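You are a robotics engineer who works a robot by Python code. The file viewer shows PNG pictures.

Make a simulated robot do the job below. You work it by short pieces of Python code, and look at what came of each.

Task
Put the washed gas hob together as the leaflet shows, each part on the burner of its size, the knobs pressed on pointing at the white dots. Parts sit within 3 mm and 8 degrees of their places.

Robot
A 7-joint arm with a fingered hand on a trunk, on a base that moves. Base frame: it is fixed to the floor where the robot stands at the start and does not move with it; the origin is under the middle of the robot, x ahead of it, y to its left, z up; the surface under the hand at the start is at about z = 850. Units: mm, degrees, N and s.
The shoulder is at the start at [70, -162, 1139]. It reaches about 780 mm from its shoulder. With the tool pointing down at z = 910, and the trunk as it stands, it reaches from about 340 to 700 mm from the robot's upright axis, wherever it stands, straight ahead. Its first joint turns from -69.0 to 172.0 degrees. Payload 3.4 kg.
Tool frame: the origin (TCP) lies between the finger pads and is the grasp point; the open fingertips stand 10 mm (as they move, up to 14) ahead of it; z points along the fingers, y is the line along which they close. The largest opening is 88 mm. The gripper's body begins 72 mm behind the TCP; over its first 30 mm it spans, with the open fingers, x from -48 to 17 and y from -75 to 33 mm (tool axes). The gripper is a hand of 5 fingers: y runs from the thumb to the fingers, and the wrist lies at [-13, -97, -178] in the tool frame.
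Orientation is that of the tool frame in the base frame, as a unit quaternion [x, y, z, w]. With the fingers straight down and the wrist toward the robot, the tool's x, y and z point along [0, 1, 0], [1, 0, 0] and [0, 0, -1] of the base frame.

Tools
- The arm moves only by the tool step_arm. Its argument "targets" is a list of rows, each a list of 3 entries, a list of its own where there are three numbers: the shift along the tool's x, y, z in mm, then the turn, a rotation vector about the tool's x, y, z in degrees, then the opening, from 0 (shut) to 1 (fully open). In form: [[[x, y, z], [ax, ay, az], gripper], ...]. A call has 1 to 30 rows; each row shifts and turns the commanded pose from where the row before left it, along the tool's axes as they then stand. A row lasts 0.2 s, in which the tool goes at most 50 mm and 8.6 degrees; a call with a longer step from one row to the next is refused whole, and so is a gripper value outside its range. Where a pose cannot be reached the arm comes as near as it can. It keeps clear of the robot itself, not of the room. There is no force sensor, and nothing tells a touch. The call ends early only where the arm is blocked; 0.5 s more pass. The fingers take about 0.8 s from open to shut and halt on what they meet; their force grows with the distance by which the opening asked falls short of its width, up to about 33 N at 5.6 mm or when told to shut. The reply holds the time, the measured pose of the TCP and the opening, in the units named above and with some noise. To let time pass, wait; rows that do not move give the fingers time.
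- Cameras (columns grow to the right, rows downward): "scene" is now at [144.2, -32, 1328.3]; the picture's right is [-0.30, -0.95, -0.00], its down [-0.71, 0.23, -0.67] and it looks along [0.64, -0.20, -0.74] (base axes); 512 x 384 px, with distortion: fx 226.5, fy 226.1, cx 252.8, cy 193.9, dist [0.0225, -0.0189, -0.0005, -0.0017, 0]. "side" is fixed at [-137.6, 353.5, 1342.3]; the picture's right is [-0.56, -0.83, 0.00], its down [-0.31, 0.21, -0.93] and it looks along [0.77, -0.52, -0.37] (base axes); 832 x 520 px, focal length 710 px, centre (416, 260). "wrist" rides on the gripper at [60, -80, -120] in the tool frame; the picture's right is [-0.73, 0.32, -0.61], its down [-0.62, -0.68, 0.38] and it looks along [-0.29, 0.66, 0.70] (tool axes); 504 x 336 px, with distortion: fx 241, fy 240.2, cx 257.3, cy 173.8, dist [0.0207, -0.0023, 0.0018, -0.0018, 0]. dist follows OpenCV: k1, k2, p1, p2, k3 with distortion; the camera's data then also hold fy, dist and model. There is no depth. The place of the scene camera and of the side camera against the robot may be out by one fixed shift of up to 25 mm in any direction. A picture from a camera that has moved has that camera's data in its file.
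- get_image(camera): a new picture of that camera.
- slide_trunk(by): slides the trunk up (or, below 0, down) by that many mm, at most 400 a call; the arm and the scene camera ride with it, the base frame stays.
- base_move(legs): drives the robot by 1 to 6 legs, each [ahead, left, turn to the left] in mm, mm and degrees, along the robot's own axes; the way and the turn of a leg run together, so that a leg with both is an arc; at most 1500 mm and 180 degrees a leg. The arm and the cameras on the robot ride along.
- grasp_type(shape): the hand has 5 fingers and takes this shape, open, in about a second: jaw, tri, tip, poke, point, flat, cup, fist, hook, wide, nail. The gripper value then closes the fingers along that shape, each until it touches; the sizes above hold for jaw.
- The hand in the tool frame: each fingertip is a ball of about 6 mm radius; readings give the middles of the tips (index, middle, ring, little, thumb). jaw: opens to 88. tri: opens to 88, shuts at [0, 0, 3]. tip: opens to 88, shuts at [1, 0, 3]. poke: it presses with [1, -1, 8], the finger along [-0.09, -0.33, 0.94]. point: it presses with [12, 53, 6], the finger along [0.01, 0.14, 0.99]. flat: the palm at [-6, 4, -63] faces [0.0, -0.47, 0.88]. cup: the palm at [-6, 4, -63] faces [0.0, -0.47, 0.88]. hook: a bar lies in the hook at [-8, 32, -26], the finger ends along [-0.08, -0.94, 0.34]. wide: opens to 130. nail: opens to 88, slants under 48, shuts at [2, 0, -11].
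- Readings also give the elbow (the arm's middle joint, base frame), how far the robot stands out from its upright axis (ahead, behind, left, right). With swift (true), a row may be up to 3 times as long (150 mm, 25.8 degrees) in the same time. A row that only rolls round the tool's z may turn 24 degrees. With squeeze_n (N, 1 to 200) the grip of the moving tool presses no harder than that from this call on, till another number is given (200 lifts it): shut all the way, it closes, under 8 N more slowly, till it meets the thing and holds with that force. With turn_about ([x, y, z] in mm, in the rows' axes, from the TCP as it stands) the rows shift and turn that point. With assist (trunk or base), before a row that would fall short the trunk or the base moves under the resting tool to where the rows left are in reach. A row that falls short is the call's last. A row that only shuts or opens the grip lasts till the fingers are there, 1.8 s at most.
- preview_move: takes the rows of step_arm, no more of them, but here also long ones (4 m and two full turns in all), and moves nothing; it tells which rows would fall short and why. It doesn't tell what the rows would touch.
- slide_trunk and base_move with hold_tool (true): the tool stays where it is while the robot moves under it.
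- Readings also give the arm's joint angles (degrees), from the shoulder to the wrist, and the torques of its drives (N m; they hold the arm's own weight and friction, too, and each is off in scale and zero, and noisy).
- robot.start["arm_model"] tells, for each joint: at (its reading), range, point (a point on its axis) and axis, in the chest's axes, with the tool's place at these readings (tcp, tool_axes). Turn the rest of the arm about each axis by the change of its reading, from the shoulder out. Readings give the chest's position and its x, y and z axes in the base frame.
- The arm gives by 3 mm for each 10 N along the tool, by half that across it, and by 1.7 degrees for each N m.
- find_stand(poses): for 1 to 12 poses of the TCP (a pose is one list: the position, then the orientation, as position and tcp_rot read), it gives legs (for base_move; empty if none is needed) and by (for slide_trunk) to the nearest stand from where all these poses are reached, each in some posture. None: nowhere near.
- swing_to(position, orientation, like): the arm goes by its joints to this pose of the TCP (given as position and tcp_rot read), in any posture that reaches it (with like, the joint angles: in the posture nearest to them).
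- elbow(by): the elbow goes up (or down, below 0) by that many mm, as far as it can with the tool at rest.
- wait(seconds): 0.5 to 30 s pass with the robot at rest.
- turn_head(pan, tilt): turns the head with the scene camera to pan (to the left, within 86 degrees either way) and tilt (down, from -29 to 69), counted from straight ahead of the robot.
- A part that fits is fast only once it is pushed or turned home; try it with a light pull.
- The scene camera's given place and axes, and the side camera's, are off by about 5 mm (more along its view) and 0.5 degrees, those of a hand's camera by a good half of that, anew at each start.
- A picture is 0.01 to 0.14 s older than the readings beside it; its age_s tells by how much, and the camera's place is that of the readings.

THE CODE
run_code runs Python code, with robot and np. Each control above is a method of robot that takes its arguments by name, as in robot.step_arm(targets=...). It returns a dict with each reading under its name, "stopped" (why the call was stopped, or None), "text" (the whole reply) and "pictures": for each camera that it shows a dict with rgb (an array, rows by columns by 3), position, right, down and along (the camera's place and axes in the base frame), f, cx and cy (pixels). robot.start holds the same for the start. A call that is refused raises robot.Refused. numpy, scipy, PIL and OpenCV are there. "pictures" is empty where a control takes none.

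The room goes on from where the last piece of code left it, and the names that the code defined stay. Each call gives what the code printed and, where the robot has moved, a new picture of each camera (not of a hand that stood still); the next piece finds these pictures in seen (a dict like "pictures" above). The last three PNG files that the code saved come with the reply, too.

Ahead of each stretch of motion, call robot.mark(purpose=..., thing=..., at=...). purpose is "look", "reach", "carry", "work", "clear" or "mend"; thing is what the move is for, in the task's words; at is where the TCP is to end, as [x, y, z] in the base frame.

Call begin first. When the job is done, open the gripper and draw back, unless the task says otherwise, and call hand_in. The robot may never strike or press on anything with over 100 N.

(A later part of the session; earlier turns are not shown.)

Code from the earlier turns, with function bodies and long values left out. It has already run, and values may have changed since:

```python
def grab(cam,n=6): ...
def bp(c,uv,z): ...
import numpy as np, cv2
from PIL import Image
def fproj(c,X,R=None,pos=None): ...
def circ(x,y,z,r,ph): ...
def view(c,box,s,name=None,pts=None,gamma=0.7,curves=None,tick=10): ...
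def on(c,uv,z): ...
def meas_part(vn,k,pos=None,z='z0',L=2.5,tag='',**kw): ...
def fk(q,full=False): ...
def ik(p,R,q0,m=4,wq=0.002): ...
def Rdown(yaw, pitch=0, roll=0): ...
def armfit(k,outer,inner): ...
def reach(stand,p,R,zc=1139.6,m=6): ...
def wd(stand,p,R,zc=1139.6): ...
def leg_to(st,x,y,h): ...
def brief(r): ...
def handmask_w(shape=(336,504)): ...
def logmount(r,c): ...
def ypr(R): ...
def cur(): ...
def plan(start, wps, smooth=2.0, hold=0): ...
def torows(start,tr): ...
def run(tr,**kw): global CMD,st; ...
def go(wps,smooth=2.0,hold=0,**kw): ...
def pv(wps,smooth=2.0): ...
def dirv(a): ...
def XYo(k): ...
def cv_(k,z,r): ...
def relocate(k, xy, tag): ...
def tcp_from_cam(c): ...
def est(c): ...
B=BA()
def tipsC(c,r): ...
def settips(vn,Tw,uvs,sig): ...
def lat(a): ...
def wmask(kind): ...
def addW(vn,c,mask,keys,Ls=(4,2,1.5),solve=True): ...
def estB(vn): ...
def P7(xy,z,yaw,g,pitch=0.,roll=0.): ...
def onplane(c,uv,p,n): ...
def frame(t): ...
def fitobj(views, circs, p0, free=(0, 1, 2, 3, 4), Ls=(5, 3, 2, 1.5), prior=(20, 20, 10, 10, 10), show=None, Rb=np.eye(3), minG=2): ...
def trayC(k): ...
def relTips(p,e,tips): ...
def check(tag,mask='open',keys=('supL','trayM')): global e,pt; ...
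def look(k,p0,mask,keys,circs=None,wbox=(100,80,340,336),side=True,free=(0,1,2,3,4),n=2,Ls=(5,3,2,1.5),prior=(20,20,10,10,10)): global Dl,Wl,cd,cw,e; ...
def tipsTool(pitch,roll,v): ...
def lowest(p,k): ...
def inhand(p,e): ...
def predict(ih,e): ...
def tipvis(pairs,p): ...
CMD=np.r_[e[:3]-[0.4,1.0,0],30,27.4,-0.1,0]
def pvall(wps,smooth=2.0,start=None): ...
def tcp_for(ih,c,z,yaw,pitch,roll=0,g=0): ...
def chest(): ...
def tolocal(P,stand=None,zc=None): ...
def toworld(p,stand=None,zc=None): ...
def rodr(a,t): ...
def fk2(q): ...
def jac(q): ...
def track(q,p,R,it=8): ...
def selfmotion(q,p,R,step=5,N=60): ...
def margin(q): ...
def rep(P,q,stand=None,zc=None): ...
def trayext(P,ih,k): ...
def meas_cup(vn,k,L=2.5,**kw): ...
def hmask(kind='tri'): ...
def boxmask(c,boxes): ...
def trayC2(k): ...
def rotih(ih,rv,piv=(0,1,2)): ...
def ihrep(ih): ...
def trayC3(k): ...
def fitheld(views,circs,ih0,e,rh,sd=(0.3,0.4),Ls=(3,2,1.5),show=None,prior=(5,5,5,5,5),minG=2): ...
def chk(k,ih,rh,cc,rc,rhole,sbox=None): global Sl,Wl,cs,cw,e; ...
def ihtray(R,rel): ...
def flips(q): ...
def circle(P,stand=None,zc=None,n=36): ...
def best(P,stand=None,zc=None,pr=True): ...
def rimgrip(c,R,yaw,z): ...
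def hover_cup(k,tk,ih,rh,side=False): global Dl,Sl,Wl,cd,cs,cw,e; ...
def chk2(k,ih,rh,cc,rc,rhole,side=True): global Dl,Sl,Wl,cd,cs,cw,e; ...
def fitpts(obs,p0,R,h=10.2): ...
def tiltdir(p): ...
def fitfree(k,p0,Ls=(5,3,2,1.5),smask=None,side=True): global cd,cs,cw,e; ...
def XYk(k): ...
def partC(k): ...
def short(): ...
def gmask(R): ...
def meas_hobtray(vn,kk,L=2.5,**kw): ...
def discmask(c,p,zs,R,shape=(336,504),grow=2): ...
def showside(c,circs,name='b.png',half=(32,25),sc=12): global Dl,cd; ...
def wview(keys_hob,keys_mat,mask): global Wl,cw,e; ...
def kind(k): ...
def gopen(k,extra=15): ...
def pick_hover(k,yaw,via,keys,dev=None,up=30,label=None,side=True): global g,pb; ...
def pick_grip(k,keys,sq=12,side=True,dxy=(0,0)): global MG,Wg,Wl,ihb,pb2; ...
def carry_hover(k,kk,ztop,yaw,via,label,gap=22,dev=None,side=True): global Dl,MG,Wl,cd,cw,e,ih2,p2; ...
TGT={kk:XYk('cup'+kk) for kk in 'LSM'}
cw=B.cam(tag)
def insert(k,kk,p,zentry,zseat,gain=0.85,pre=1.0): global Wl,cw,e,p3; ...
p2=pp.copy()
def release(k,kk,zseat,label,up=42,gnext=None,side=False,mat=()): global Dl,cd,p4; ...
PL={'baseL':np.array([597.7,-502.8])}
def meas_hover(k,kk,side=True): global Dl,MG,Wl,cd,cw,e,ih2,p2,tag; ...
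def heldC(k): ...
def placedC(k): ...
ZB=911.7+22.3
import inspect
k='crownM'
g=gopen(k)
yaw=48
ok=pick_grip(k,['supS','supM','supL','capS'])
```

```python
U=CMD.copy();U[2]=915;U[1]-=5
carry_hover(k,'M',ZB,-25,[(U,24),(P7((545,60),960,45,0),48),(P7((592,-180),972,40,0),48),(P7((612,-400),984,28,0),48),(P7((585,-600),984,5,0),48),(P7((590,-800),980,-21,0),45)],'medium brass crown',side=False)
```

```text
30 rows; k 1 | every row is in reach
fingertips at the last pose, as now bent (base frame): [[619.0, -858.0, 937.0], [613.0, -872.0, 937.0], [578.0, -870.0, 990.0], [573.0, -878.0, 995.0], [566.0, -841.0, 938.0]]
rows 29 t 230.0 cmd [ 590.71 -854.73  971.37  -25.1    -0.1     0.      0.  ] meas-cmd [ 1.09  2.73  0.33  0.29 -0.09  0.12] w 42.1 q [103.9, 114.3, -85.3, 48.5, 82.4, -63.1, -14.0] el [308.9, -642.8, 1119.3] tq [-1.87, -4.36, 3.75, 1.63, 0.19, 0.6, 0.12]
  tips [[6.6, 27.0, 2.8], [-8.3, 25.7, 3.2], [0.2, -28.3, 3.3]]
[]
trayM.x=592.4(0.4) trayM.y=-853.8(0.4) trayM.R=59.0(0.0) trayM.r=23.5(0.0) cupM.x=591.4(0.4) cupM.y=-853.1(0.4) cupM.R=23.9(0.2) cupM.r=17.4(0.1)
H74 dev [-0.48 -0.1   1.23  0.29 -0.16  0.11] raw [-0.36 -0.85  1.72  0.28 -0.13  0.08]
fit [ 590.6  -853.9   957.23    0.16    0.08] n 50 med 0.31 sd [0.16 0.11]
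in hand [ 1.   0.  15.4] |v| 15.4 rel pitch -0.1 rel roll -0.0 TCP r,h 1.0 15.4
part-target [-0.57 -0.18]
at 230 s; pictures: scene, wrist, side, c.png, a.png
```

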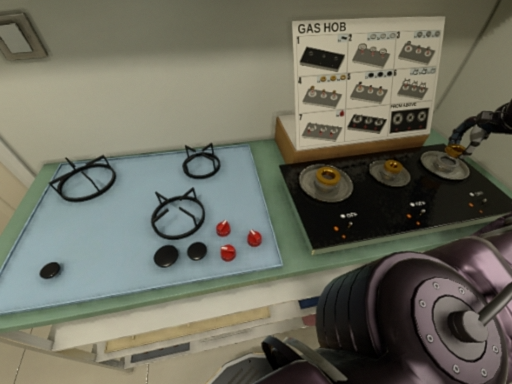

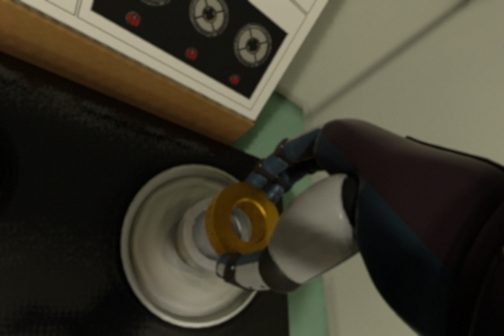

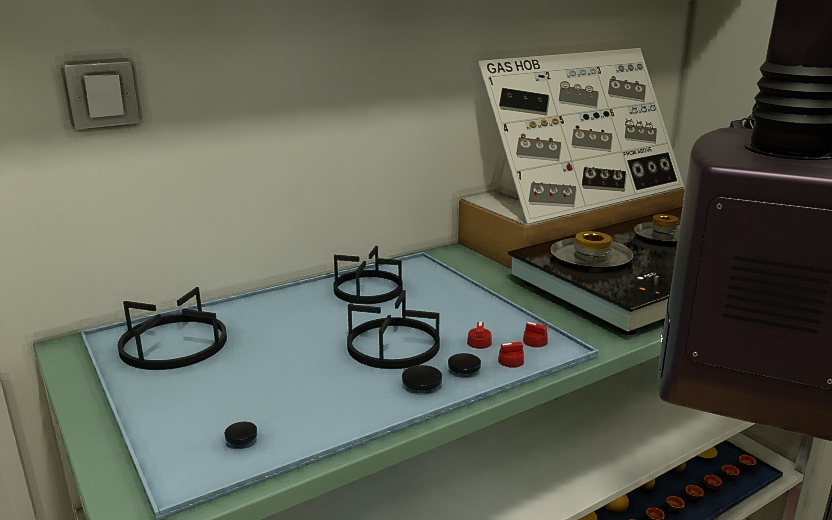

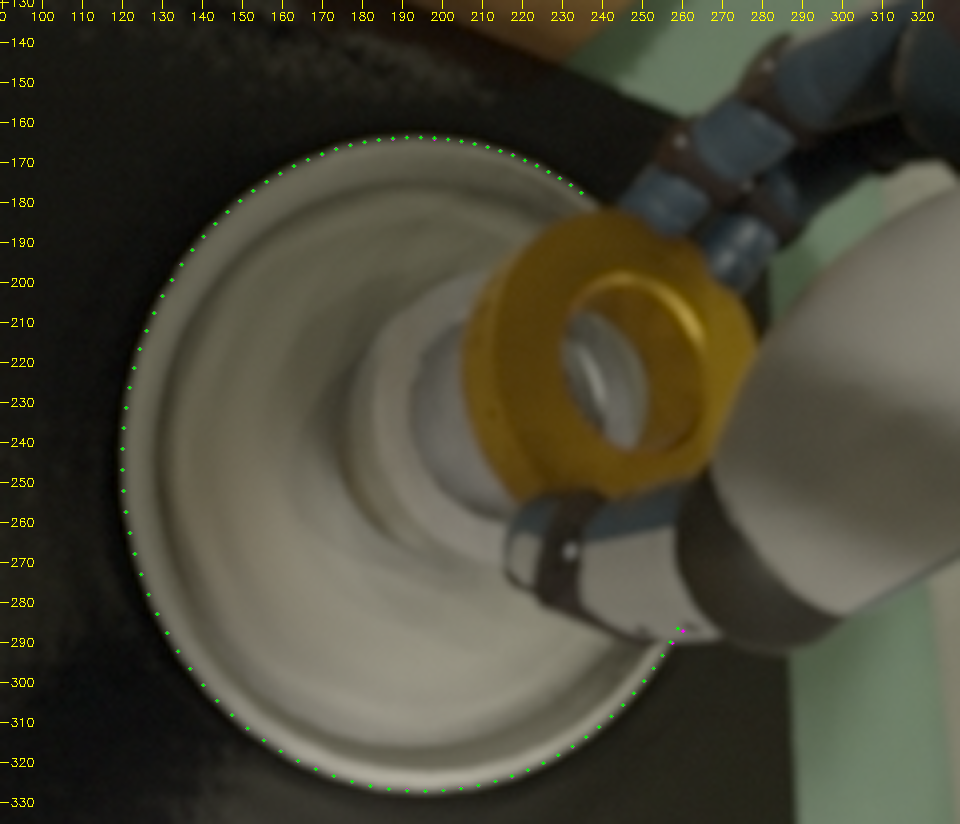

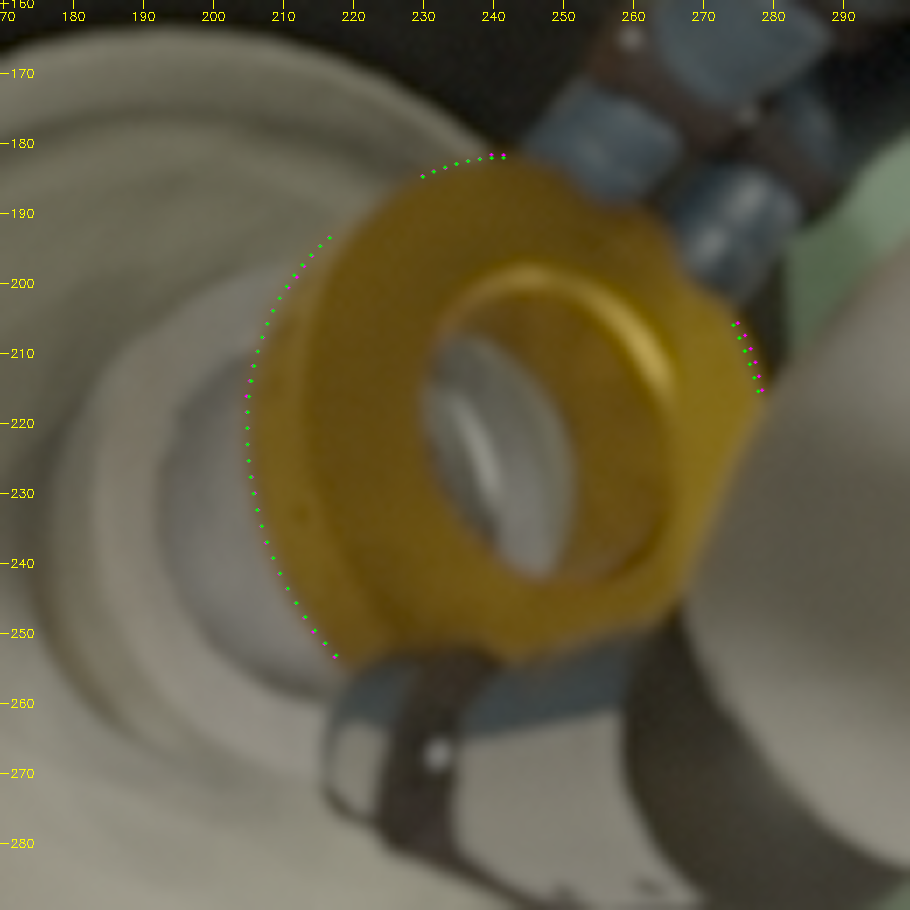

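```python
insert(k,'M',p2,ZB,ZB-5.1)
```

```text
rows 6 t 231.5 cmd [ 591.19 -854.58  942.04  -25.1    -0.1     0.      0.  ] meas-cmd [1.21 2.58 2.06 0.29 0.   0.06] w 41.8 q [108.0, 114.9, -92.7, 48.1, 84.0, -59.0, -14.6] el [308.3, -643.1, 1107.3] tq [-1.18, -6.14, 3.23, 1.21, 0.31, 0.48, 0.03]
  tips [[6.6, 27.0, 2.8], [-8.3, 25.7, 3.2], [-1.0, -28.4, 3.6]]
dev change [ 0.49  0.49  0.52  0.01  0.21 -0.04] torque change [ 0.69 -1.78 -0.52 -0.42  0.12 -0.12 -0.09]
fit [ 591.19 -853.46  928.42    0.03   -0.09] n 52 med 0.29 sd [0.15 0.11]
in hand [ 0.6 -0.3 15.4] |v| 15.4 rel pitch -0.1 rel roll -0.0 TCP r,h 0.7 15.4
part-target [0.02 0.26] above seat -0.5
at 232 s; pictures: scene, wrist, side, a.png
```

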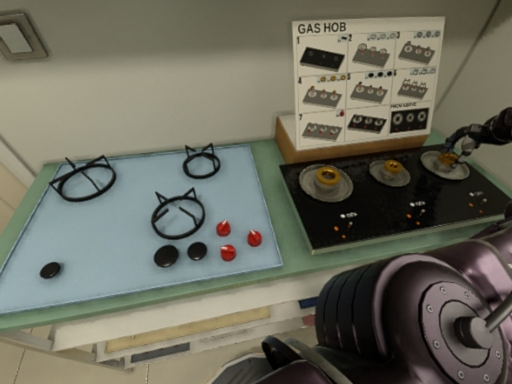

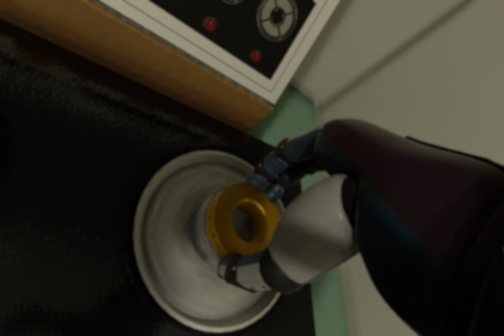

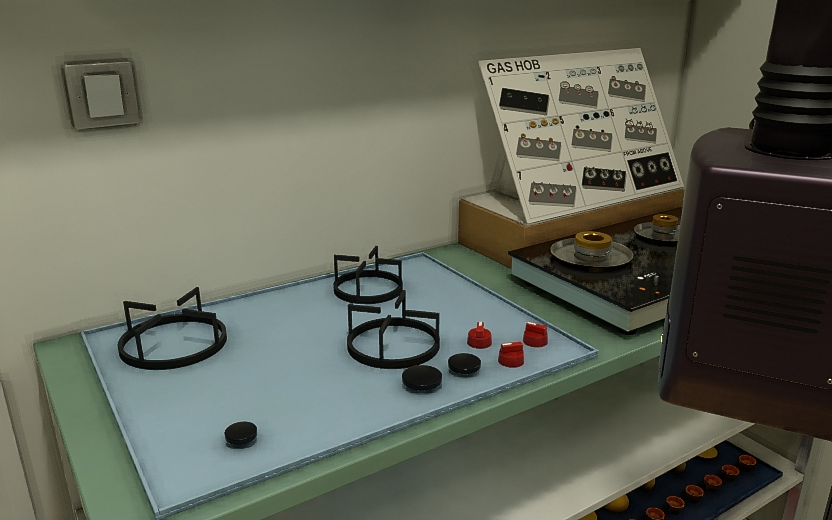

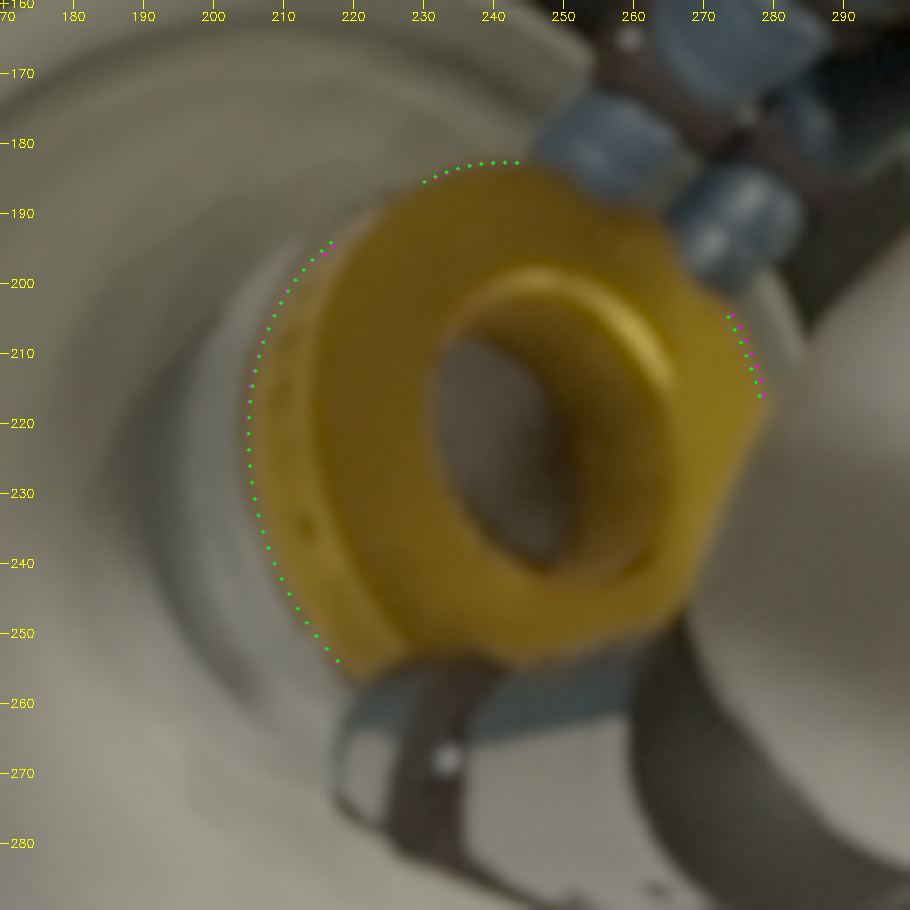

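```python
PL['crownM']=release(k,'M',ZB-5.1,'medium brass crown',side=False)[:2]
k='capL';g=gopen(k);yaw=50
pick_hover(k,yaw,[(P7((585,-600),985,5,g),48),(P7((605,-400),984,28,g),48),(P7((535,-170),950,46,g),48)],['supS','supM','supL','capS','capM','knob1'],label='large black cap')
```

```text
rows 6 t 233.7 cmd [ 591.19 -854.58  985.04  -25.1    -0.1     0.      0.73] meas-cmd [ 1.71  2.18  0.56  0.29 -0.09  0.12] w 65.0 q [101.9, 113.7, -81.9, 48.3, 81.9, -64.8, -13.7] el [310.5, -641.0, 1122.6] tq [-1.89, -3.64, 3.49, 1.65, 0.15, 0.34, 0.1]
  tips [[8.7, 37.8, 3.5], [-8.2, 37.7, 2.8], [-0.2, -37.5, 3.1]]
H76 dev [ 0.58  1.04  0.75  0.32 -0.13  0.14] raw [ 1.37  1.39  0.8   0.33 -0.1   0.17]
fit [ 591.03 -853.21  929.54    0.      0.  ] n 81 med 0.34 sd [0.21 0.27 0.55]
placed-target [-0.14  0.51] z-seat 0.6
fit [ 591.23 -853.48  928.9     0.      0.  ] n 81 med 0.51 sd [0.13 0.14]
at seat height [0.06 0.24]
23 rows; k 1 | every row is in reach
fingertips at the last pose, as now bent (base frame): [[520.0, -59.0, 865.0], [532.0, -69.0, 866.0], [514.0, -111.0, 915.0], [521.0, -118.0, 921.0], [476.0, -123.0, 866.0]]
rows 21 t 239.0 cmd [501.85 -94.87 897.15  49.95  -0.1   -0.1    0.75] meas-cmd [-0.15  2.37  1.35  0.17 -0.05  0.17] w 66.6 q [89.1, 48.7, -103.4, 137.0, 42.8, -70.4, 78.5] el [547.8, -411.8, 1122.8] tq [9.4, -0.3, 3.98, 0.99, -0.36, 0.03, 0.08]
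  tips [[8.5, 39.0, 3.7], [-6.4, 39.4, 3.6], [-0.1, -39.9, 2.8]]
[]
W77 pose [502.72 -93.13 898.9   50.02  -0.26  -0.06] dev [ 0.87  1.73  1.76  0.07 -0.16  0.04] raw dev [-0.17  2.07  1.33  0.05 -0.14  0.08]
fit [502.65 -93.88 855.95   0.     0.  ] n 129 med 0.5 sd [0.12 0.12]
part in tool [-0.38 -0.43 42.96]
r,h: [(40.6, 39.1), (40.4, 39.2), (21.9, 89.0), (31.1, 95.0), (39.3, 40.3)]
moved [ 0.39 -0.01]
at 239 s; pictures: scene, wrist, side, c.png, a.png, b.png
```

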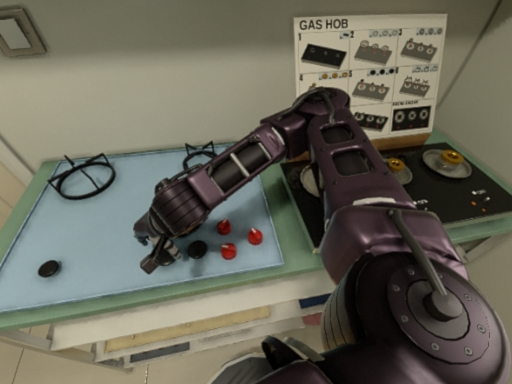

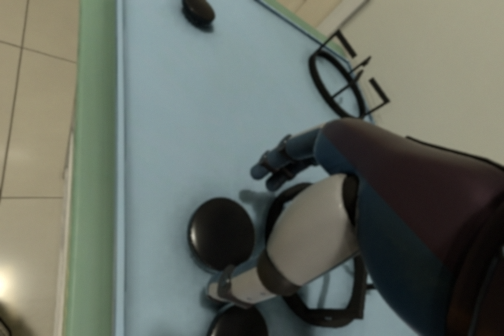

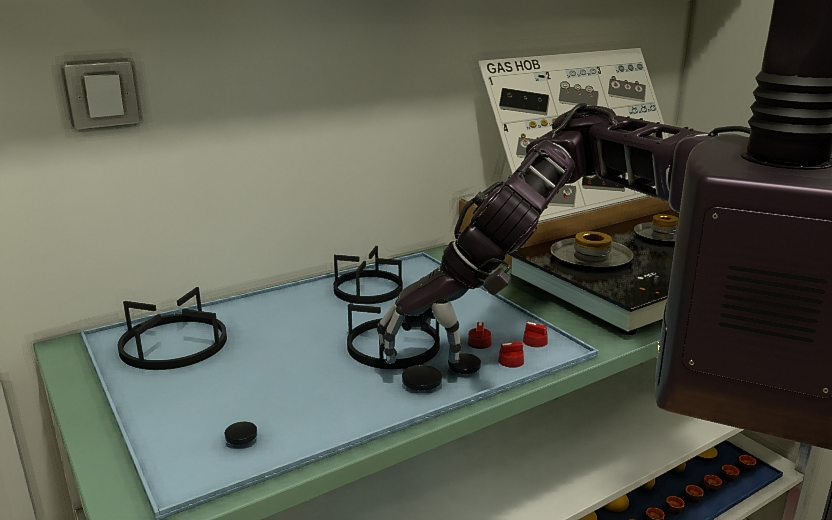

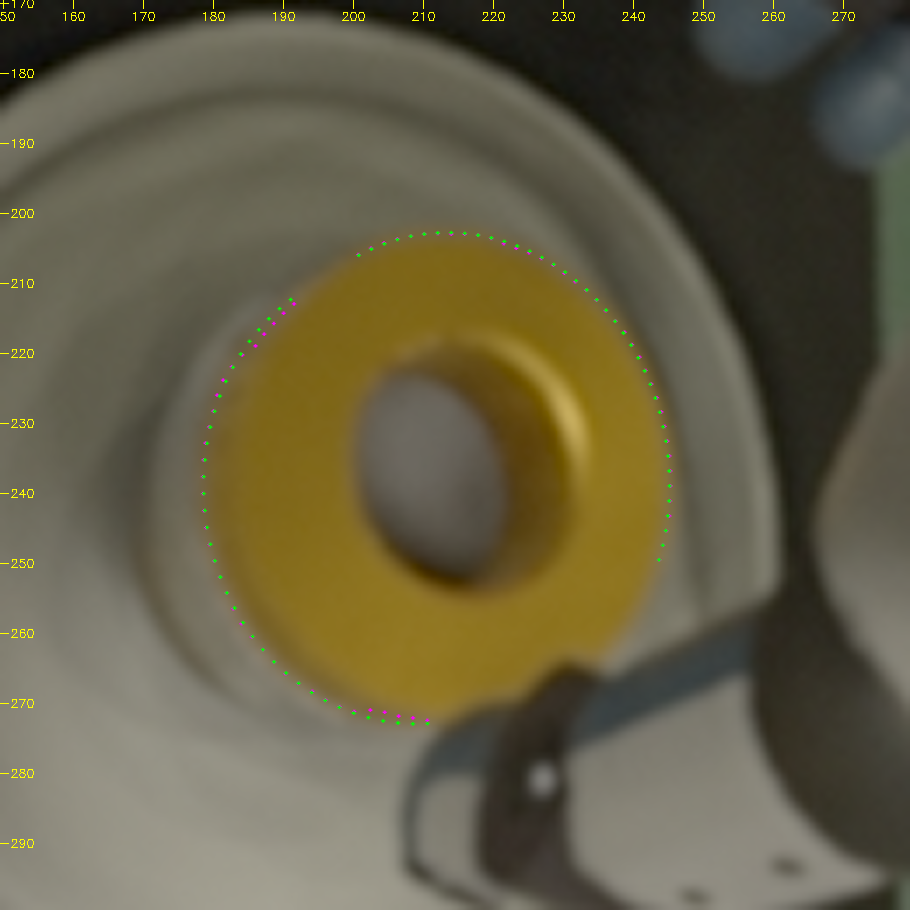

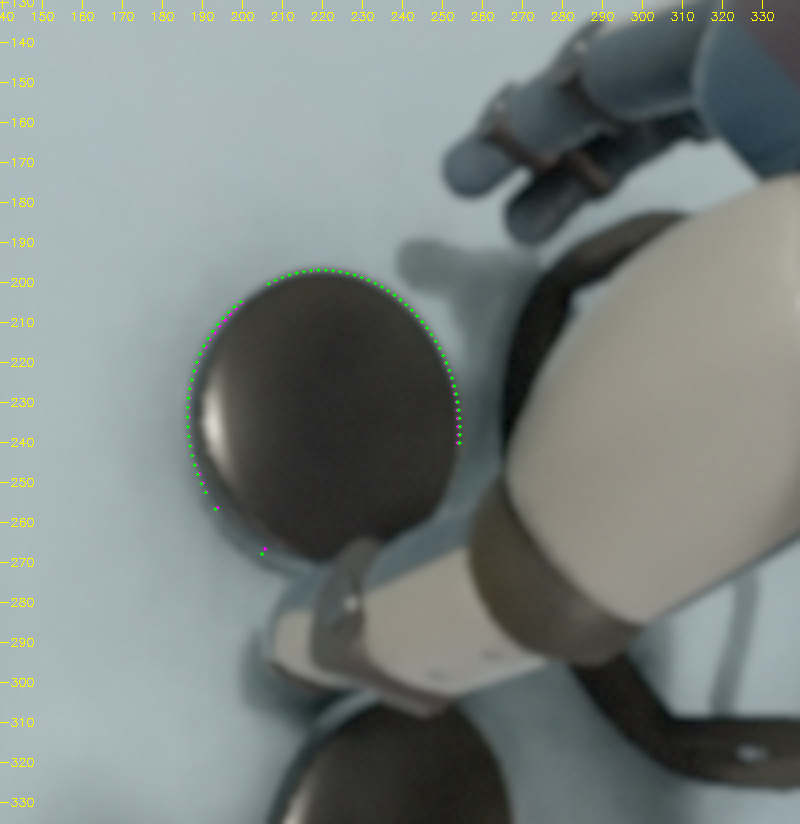

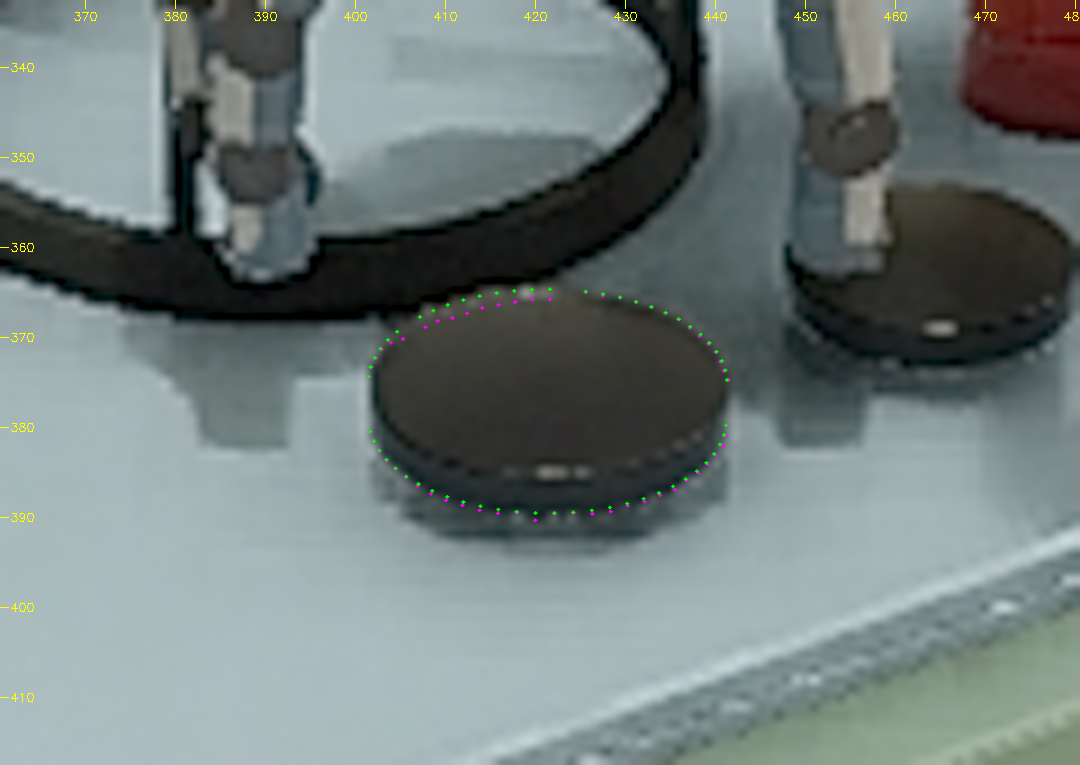

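```python
ok=pick_grip(k,['supS','supM','supL','capS','capM','knob1']);print(ok)
```

```text
rows 6 t 241.6 cmd [501.78 -95.61 867.19  49.93   0.16  -0.04   0.  ] meas-cmd [ 0.02  0.81  2.01  0.19  0.14 -0.1 ] w 45.6 q [83.8, 48.6, -105.1, 135.7, 35.3, -69.2, 79.6] el [549.4, -411.4, 1103.9] tq [9.84, -0.31, 4.19, 1.13, -0.46, 0.06, 0.07]
  tips [[6.8, 28.9, 3.6], [-7.0, 28.9, 2.7], [-0.2, -27.8, 1.9]]
W78 pose [501.36 -94.91 868.53  50.08   0.33  -0.21] dev [-0.41  0.71  1.33  0.15  0.17 -0.17] raw dev [-0.18  0.11  0.96  0.17  0.15 -0.17]
fit [501.53 -94.96 855.95   0.     0.  ] n 115 med 0.62 sd [0.13 0.14]
part in tool [-0.12 -0.01 12.58]
r,h: [(29.7, 9.1), (29.7, 10.1), (21.3, 62.0), (30.6, 67.0), (27.9, 10.5)]
in hand [-0.1 -0.  12.6] |v| 12.6 rel pitch 0.3 rel roll -0.2 TCP r,h 0.2 12.6
True
at 242 s; pictures: scene, wrist, side, a.png, b.png
```

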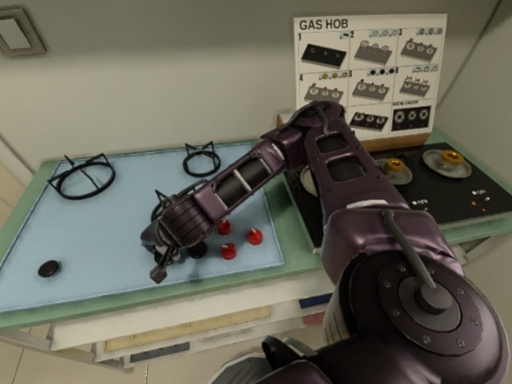

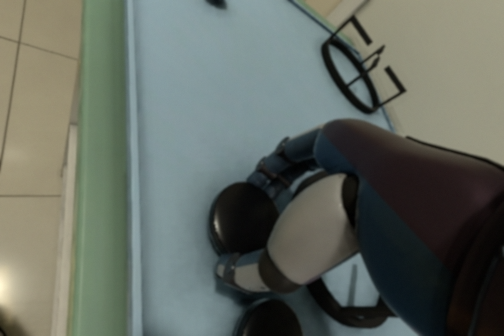

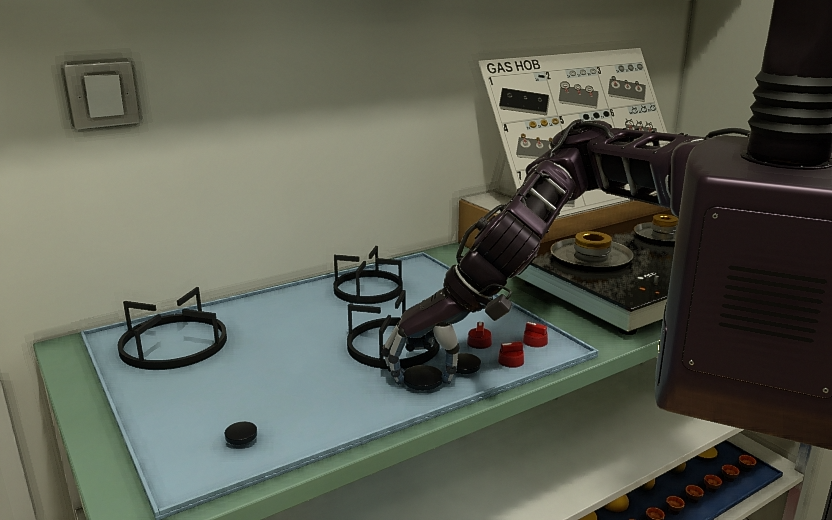

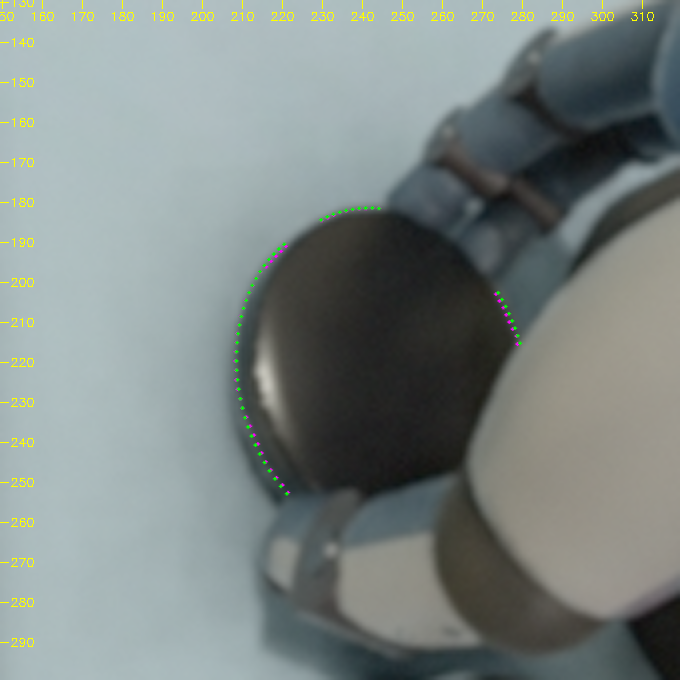

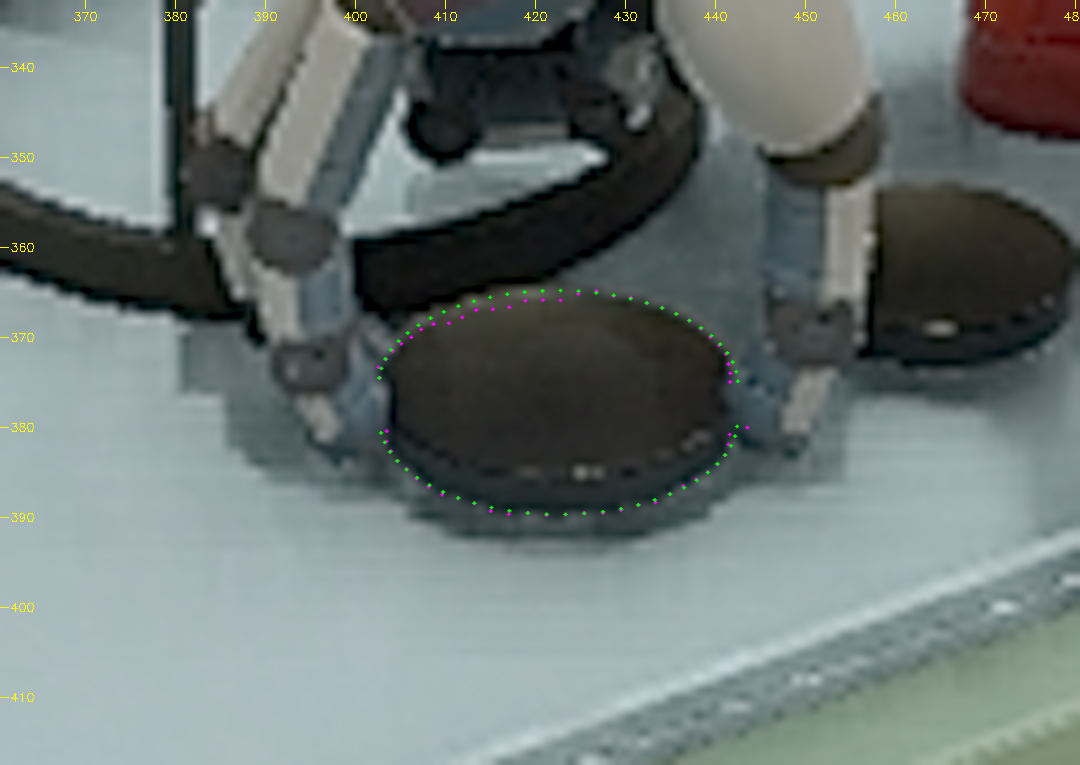

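```python
for kk in 'LSM':TGT[kk]=np.array(PL['crown'+kk])
TGT['S']=np.array([595.6,-683.0]);ZCR=ZB-5.1+15.8;print(TGT,ZCR)
U=CMD.copy();U[2]=925
carry_hover(k,'L',ZCR,25,[(U,24),(P7((560,-260),965,40,0),45),(P7((600,-430),984,28,0),45)],'large black cap',gap=20)
```

```text
{'L': array([ 597.72, -502.57]), 'S': array([ 595.6, -683. ]), 'M': array([ 591.23, -853.48])} 944.6999999999999
18 rows; k 1 | every row is in reach
fingertips at the last pose, as now bent (base frame): [[620.0, -483.0, 946.0], [626.0, -495.0, 946.0], [601.0, -523.0, 998.0], [603.0, -531.0, 1004.0], [571.0, -514.0, 947.0]]
rows 16 t 246.0 cmd [ 596.87 -503.06  977.48   24.9    -0.1     0.      0.  ] meas-cmd [-1.57  2.46  1.12  0.17  0.04  0.1 ] w 44.9 q [103.8, 120.7, -90.9, 119.0, 87.1, -66.2, 3.2] el [275.5, -643.7, 1098.1] tq [-0.05, -4.15, 5.05, 0.55, 0.03, 0.49, 0.11]
  tips [[7.5, 27.6, 3.3], [-7.0, 28.9, 2.7], [-0.2, -27.8, 1.9]]
[]
trayL.x=598.8(0.3) trayL.y=-501.9(0.3) trayL.R=66.8(0.1) trayL.r=27.5(0.0) cupL.x=597.9(0.3) cupL.y=-502.9(0.3) cupL.R=27.4(0.1) cupL.r=21.4(0.1)
H79 dev [-0.32  1.01  0.99  0.28  0.11  0.09] raw [-0.1   0.65  0.86  0.27  0.11  0.08]
fit [ 596.48 -502.92  965.69    0.14    0.42] n 49 med 1.03 sd [0.19 0.24]
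in hand [-0.8 -0.4 12.8] |v| 12.8 rel pitch 0.3 rel roll -0.2 TCP r,h 0.9 12.8
part-target [-1.24 -0.35]
at 246 s; pictures: scene, wrist, side, c.png, a.png
```

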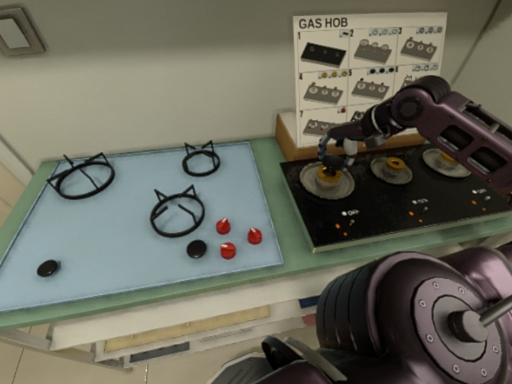

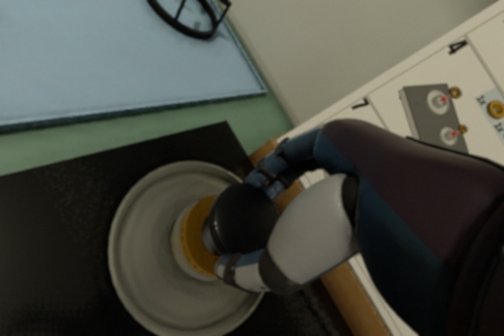

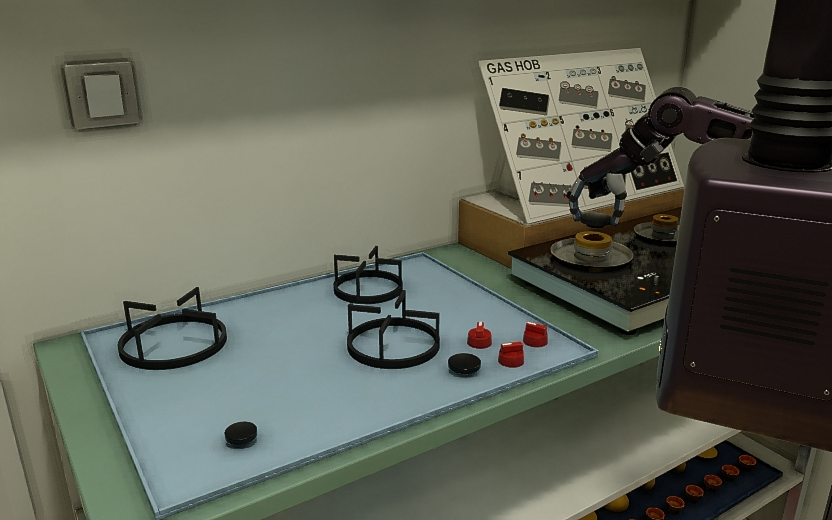

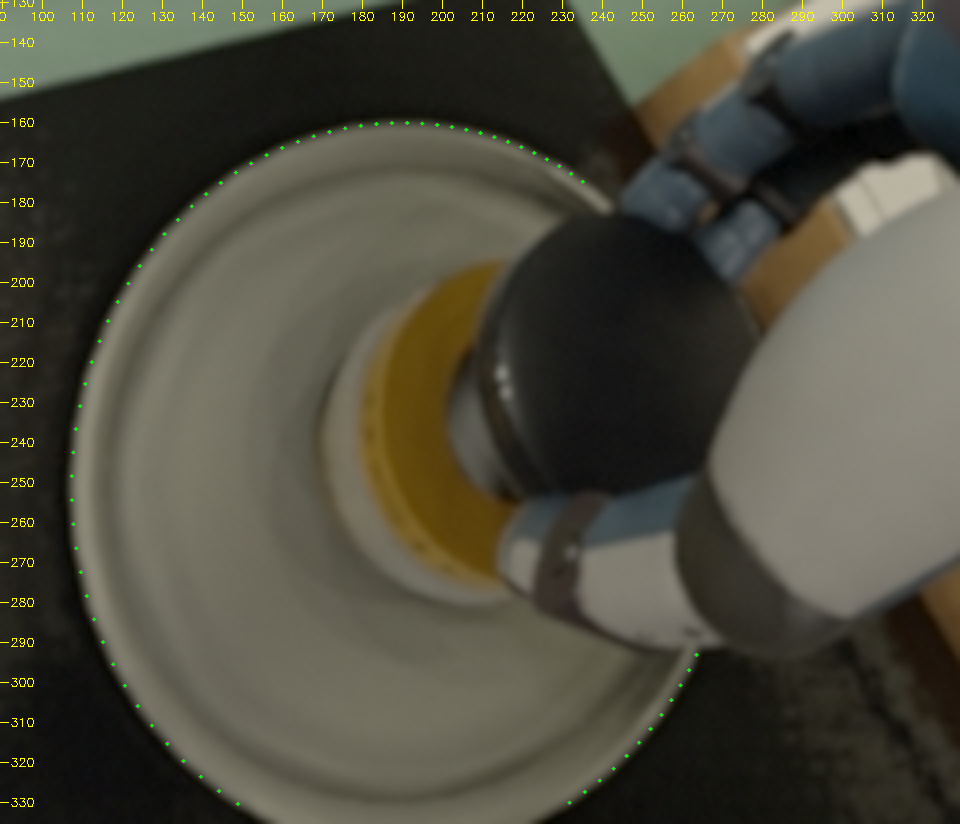

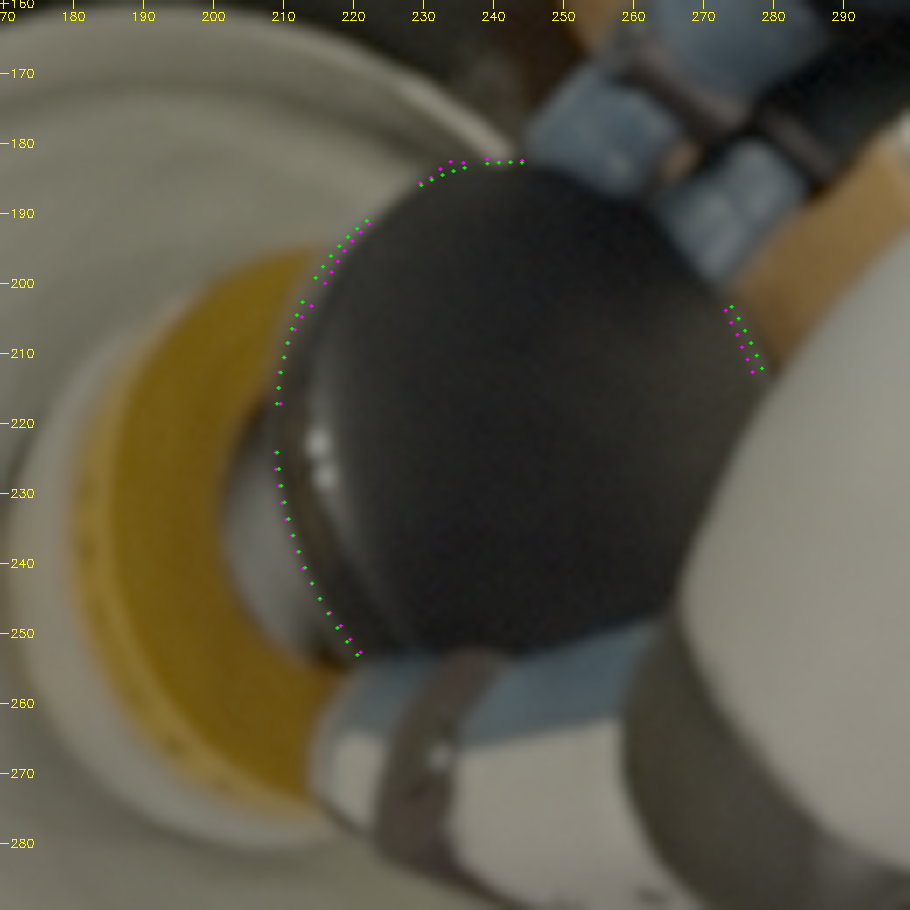

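```python
Dl=grab('side',4);cd=B.fix(Dl,'side');u=fproj(cd,np.r_[TGT['L'],955])[0].astype(int);box=(u[0]-35,u[1]-35,u[0]+35,u[1]+30)
view(cd,box,14,'b.png',gamma=0.55);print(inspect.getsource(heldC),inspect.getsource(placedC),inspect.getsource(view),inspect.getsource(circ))
```

```text
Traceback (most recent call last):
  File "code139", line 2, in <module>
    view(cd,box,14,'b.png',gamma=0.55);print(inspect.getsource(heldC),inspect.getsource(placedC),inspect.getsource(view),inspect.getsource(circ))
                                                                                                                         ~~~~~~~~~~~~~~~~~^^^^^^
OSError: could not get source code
at 246 s; pictures: b.png
```

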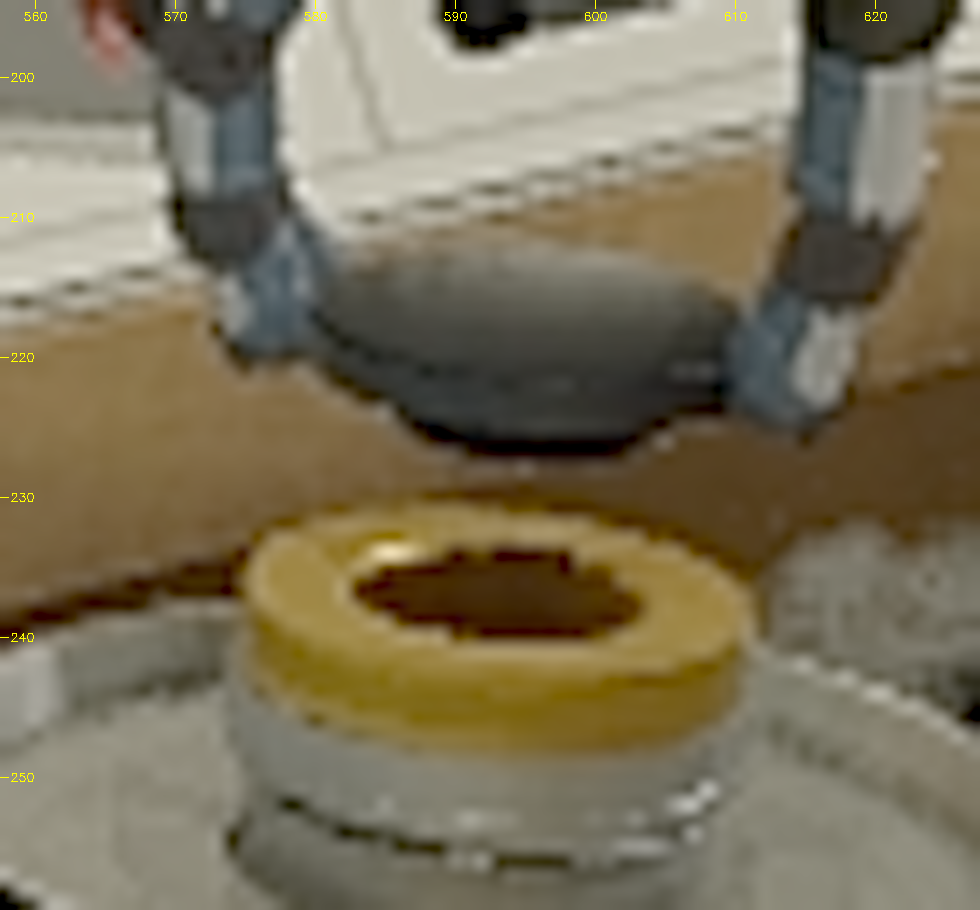

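```python
insert(k,'L',p2,ZCR,ZCR-5.0,pre=0)
Dl=grab('side',4);cd=B.fix(Dl,'side');view(cd,box,14,'b.png',gamma=0.55);
```

```text
rows 6 t 247.7 cmd [ 597.93 -502.77  951.48   24.9    -0.1     0.      0.  ] meas-cmd [-0.23  2.67  2.62  0.17  0.1   0.  ] w 44.4 q [105.6, 121.4, -97.9, 118.9, 83.7, -61.7, 2.8] el [271.1, -643.7, 1092.0] tq [-0.54, -3.2, 4.14, 0.89, 0.2, 0.25, 0.1]
  tips [[8.2, 28.0, 3.4], [-8.0, 29.1, 3.3], [-1.6, -28.6, 2.2]]
dev change [ 1.02  0.37  0.48 -0.11  0.11 -0.09] torque change [-0.49  0.95 -0.91  0.34  0.17 -0.24 -0.01]
fit [ 598.9  -502.67  940.18    0.11    0.28] n 46 med 0.61 sd [0.14 0.22]
in hand [-1.3 -0.3 12.8] |v| 12.8 rel pitch 0.3 rel roll -0.2 TCP r,h 1.4 12.8
part-target [ 1.18 -0.1 ] above seat 0.5
at 248 s; pictures: scene, wrist, side, a.png, b.png
```

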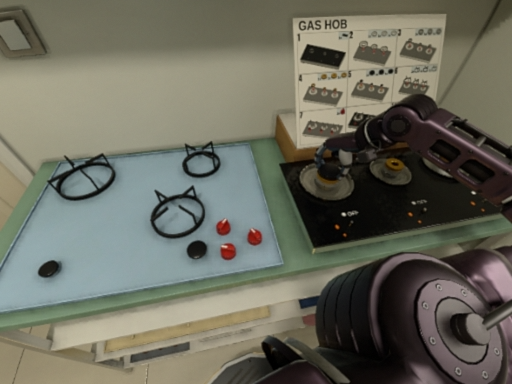

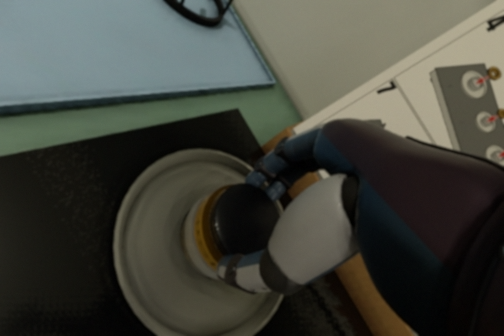

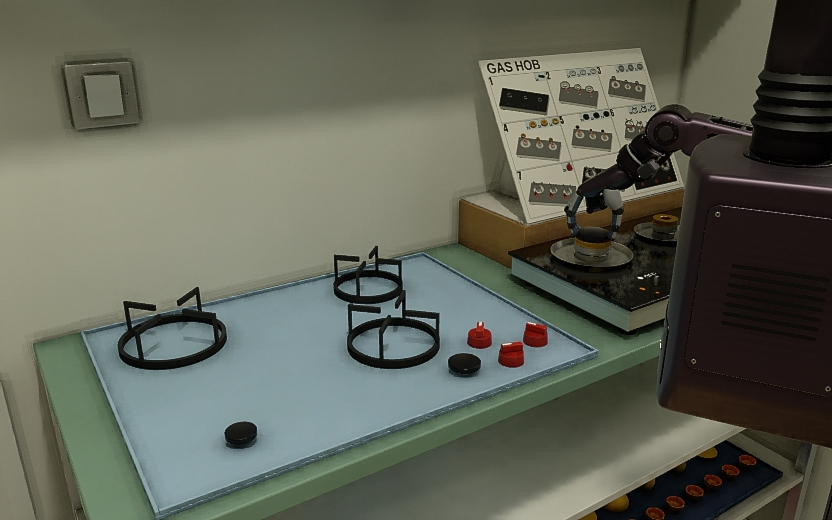

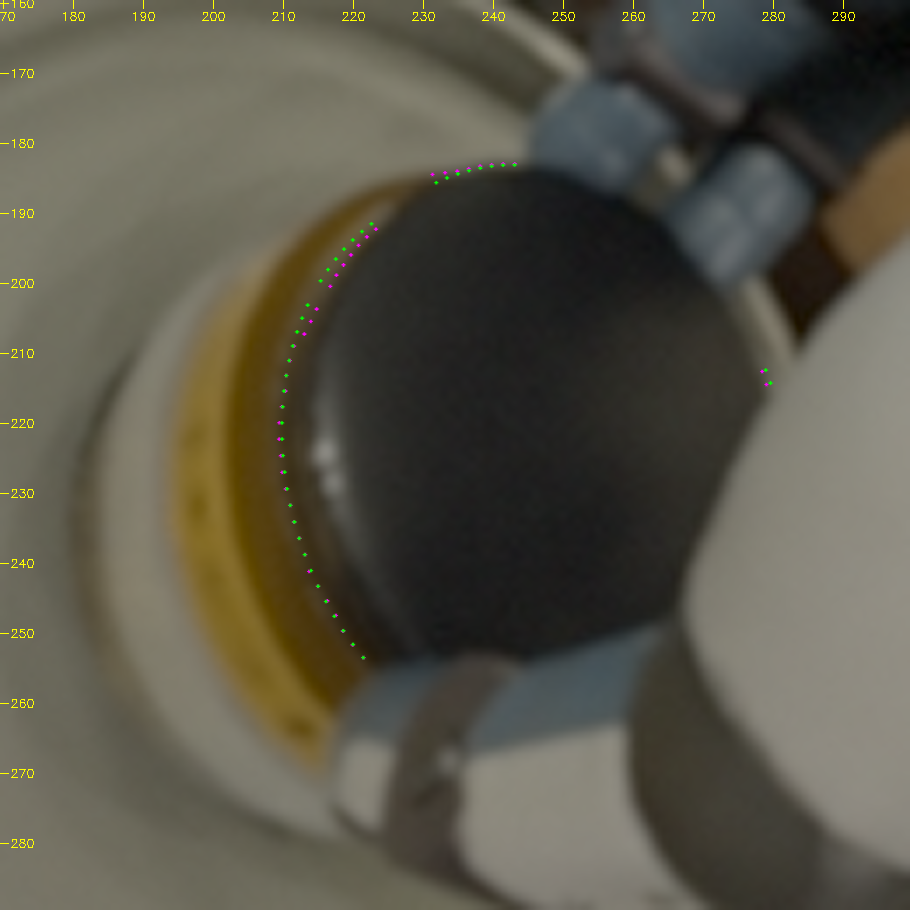

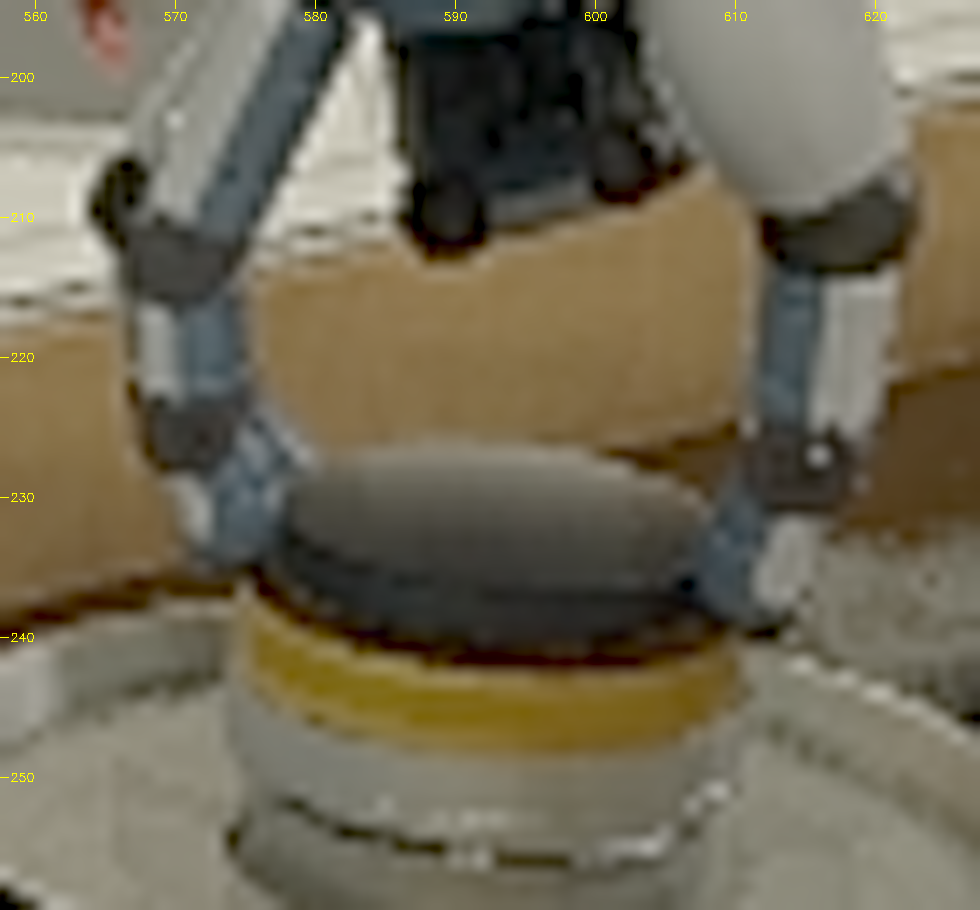

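```python
PL['capL']=release(k,'L',ZCR-7,'large black cap',side=True)[:2]
view(cd,box,14,'d.png',gamma=0.55)
k='capM';g=gopen(k);yaw=50
pick_hover(k,yaw,[(P7((595,-400),988,30,g),48),(P7((530,-220),950,46,g),48)],['supS','supM','supL','capS','knob1'],label='medium black cap')
Image.fromarray(np.hstack([np.array(Image.open('c.png').convert('RGB'))[:910],np.array(Image.open('d.png').convert('RGB'))[:910]])).save('c.png')
```

```text
rows 6 t 250.1 cmd [ 597.93 -502.77  994.48   24.9    -0.1     0.      0.75] meas-cmd [-0.63  3.37  1.32  0.17  0.04  0.1 ] w 66.1 q [104.7, 119.7, -88.6, 118.5, 88.0, -69.0, 3.6] el [281.6, -641.6, 1101.7] tq [-0.15, -3.74, 4.29, 0.05, 0.13, 0.52, 0.03]
  tips [[6.5, 38.5, 3.0], [-6.2, 39.2, 2.9], [0.0, -40.4, 2.8]]
H81 dev [ 0.22  1.96  1.06  0.28  0.07 -0.03] raw [-0.34  1.9   1.3   0.28  0.06 -0.03]
fit [ 599.61 -503.25  935.85    0.      0.  ] n 122 med 0.59 sd [0.21 0.21 0.32]
placed-target [ 1.9  -0.68] z-seat -1.9
fit [ 598.6  -503.09  937.7     0.      0.  ] n 121 med 1.03 sd [0.12 0.21]
at seat height [ 0.89 -0.52]
14 rows; k 1 | would fall short: row 7, 8, 10 (row 7: joint 4 at its end (1 is at the shoulder); short by 12.0 mm and 1.0 degrees; another posture of the arm reaches the last pose; with assist the robot looks for a place from which the rows are in reach)
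fingertips at the last pose, as now bent (base frame): [[519.0, -126.0, 866.0], [530.0, -135.0, 866.0], [511.0, -178.0, 916.0], [518.0, -185.0, 921.0], [474.0, -191.0, 866.0]]
at 250 s; pictures: scene, wrist, side, d.png, c.png
```

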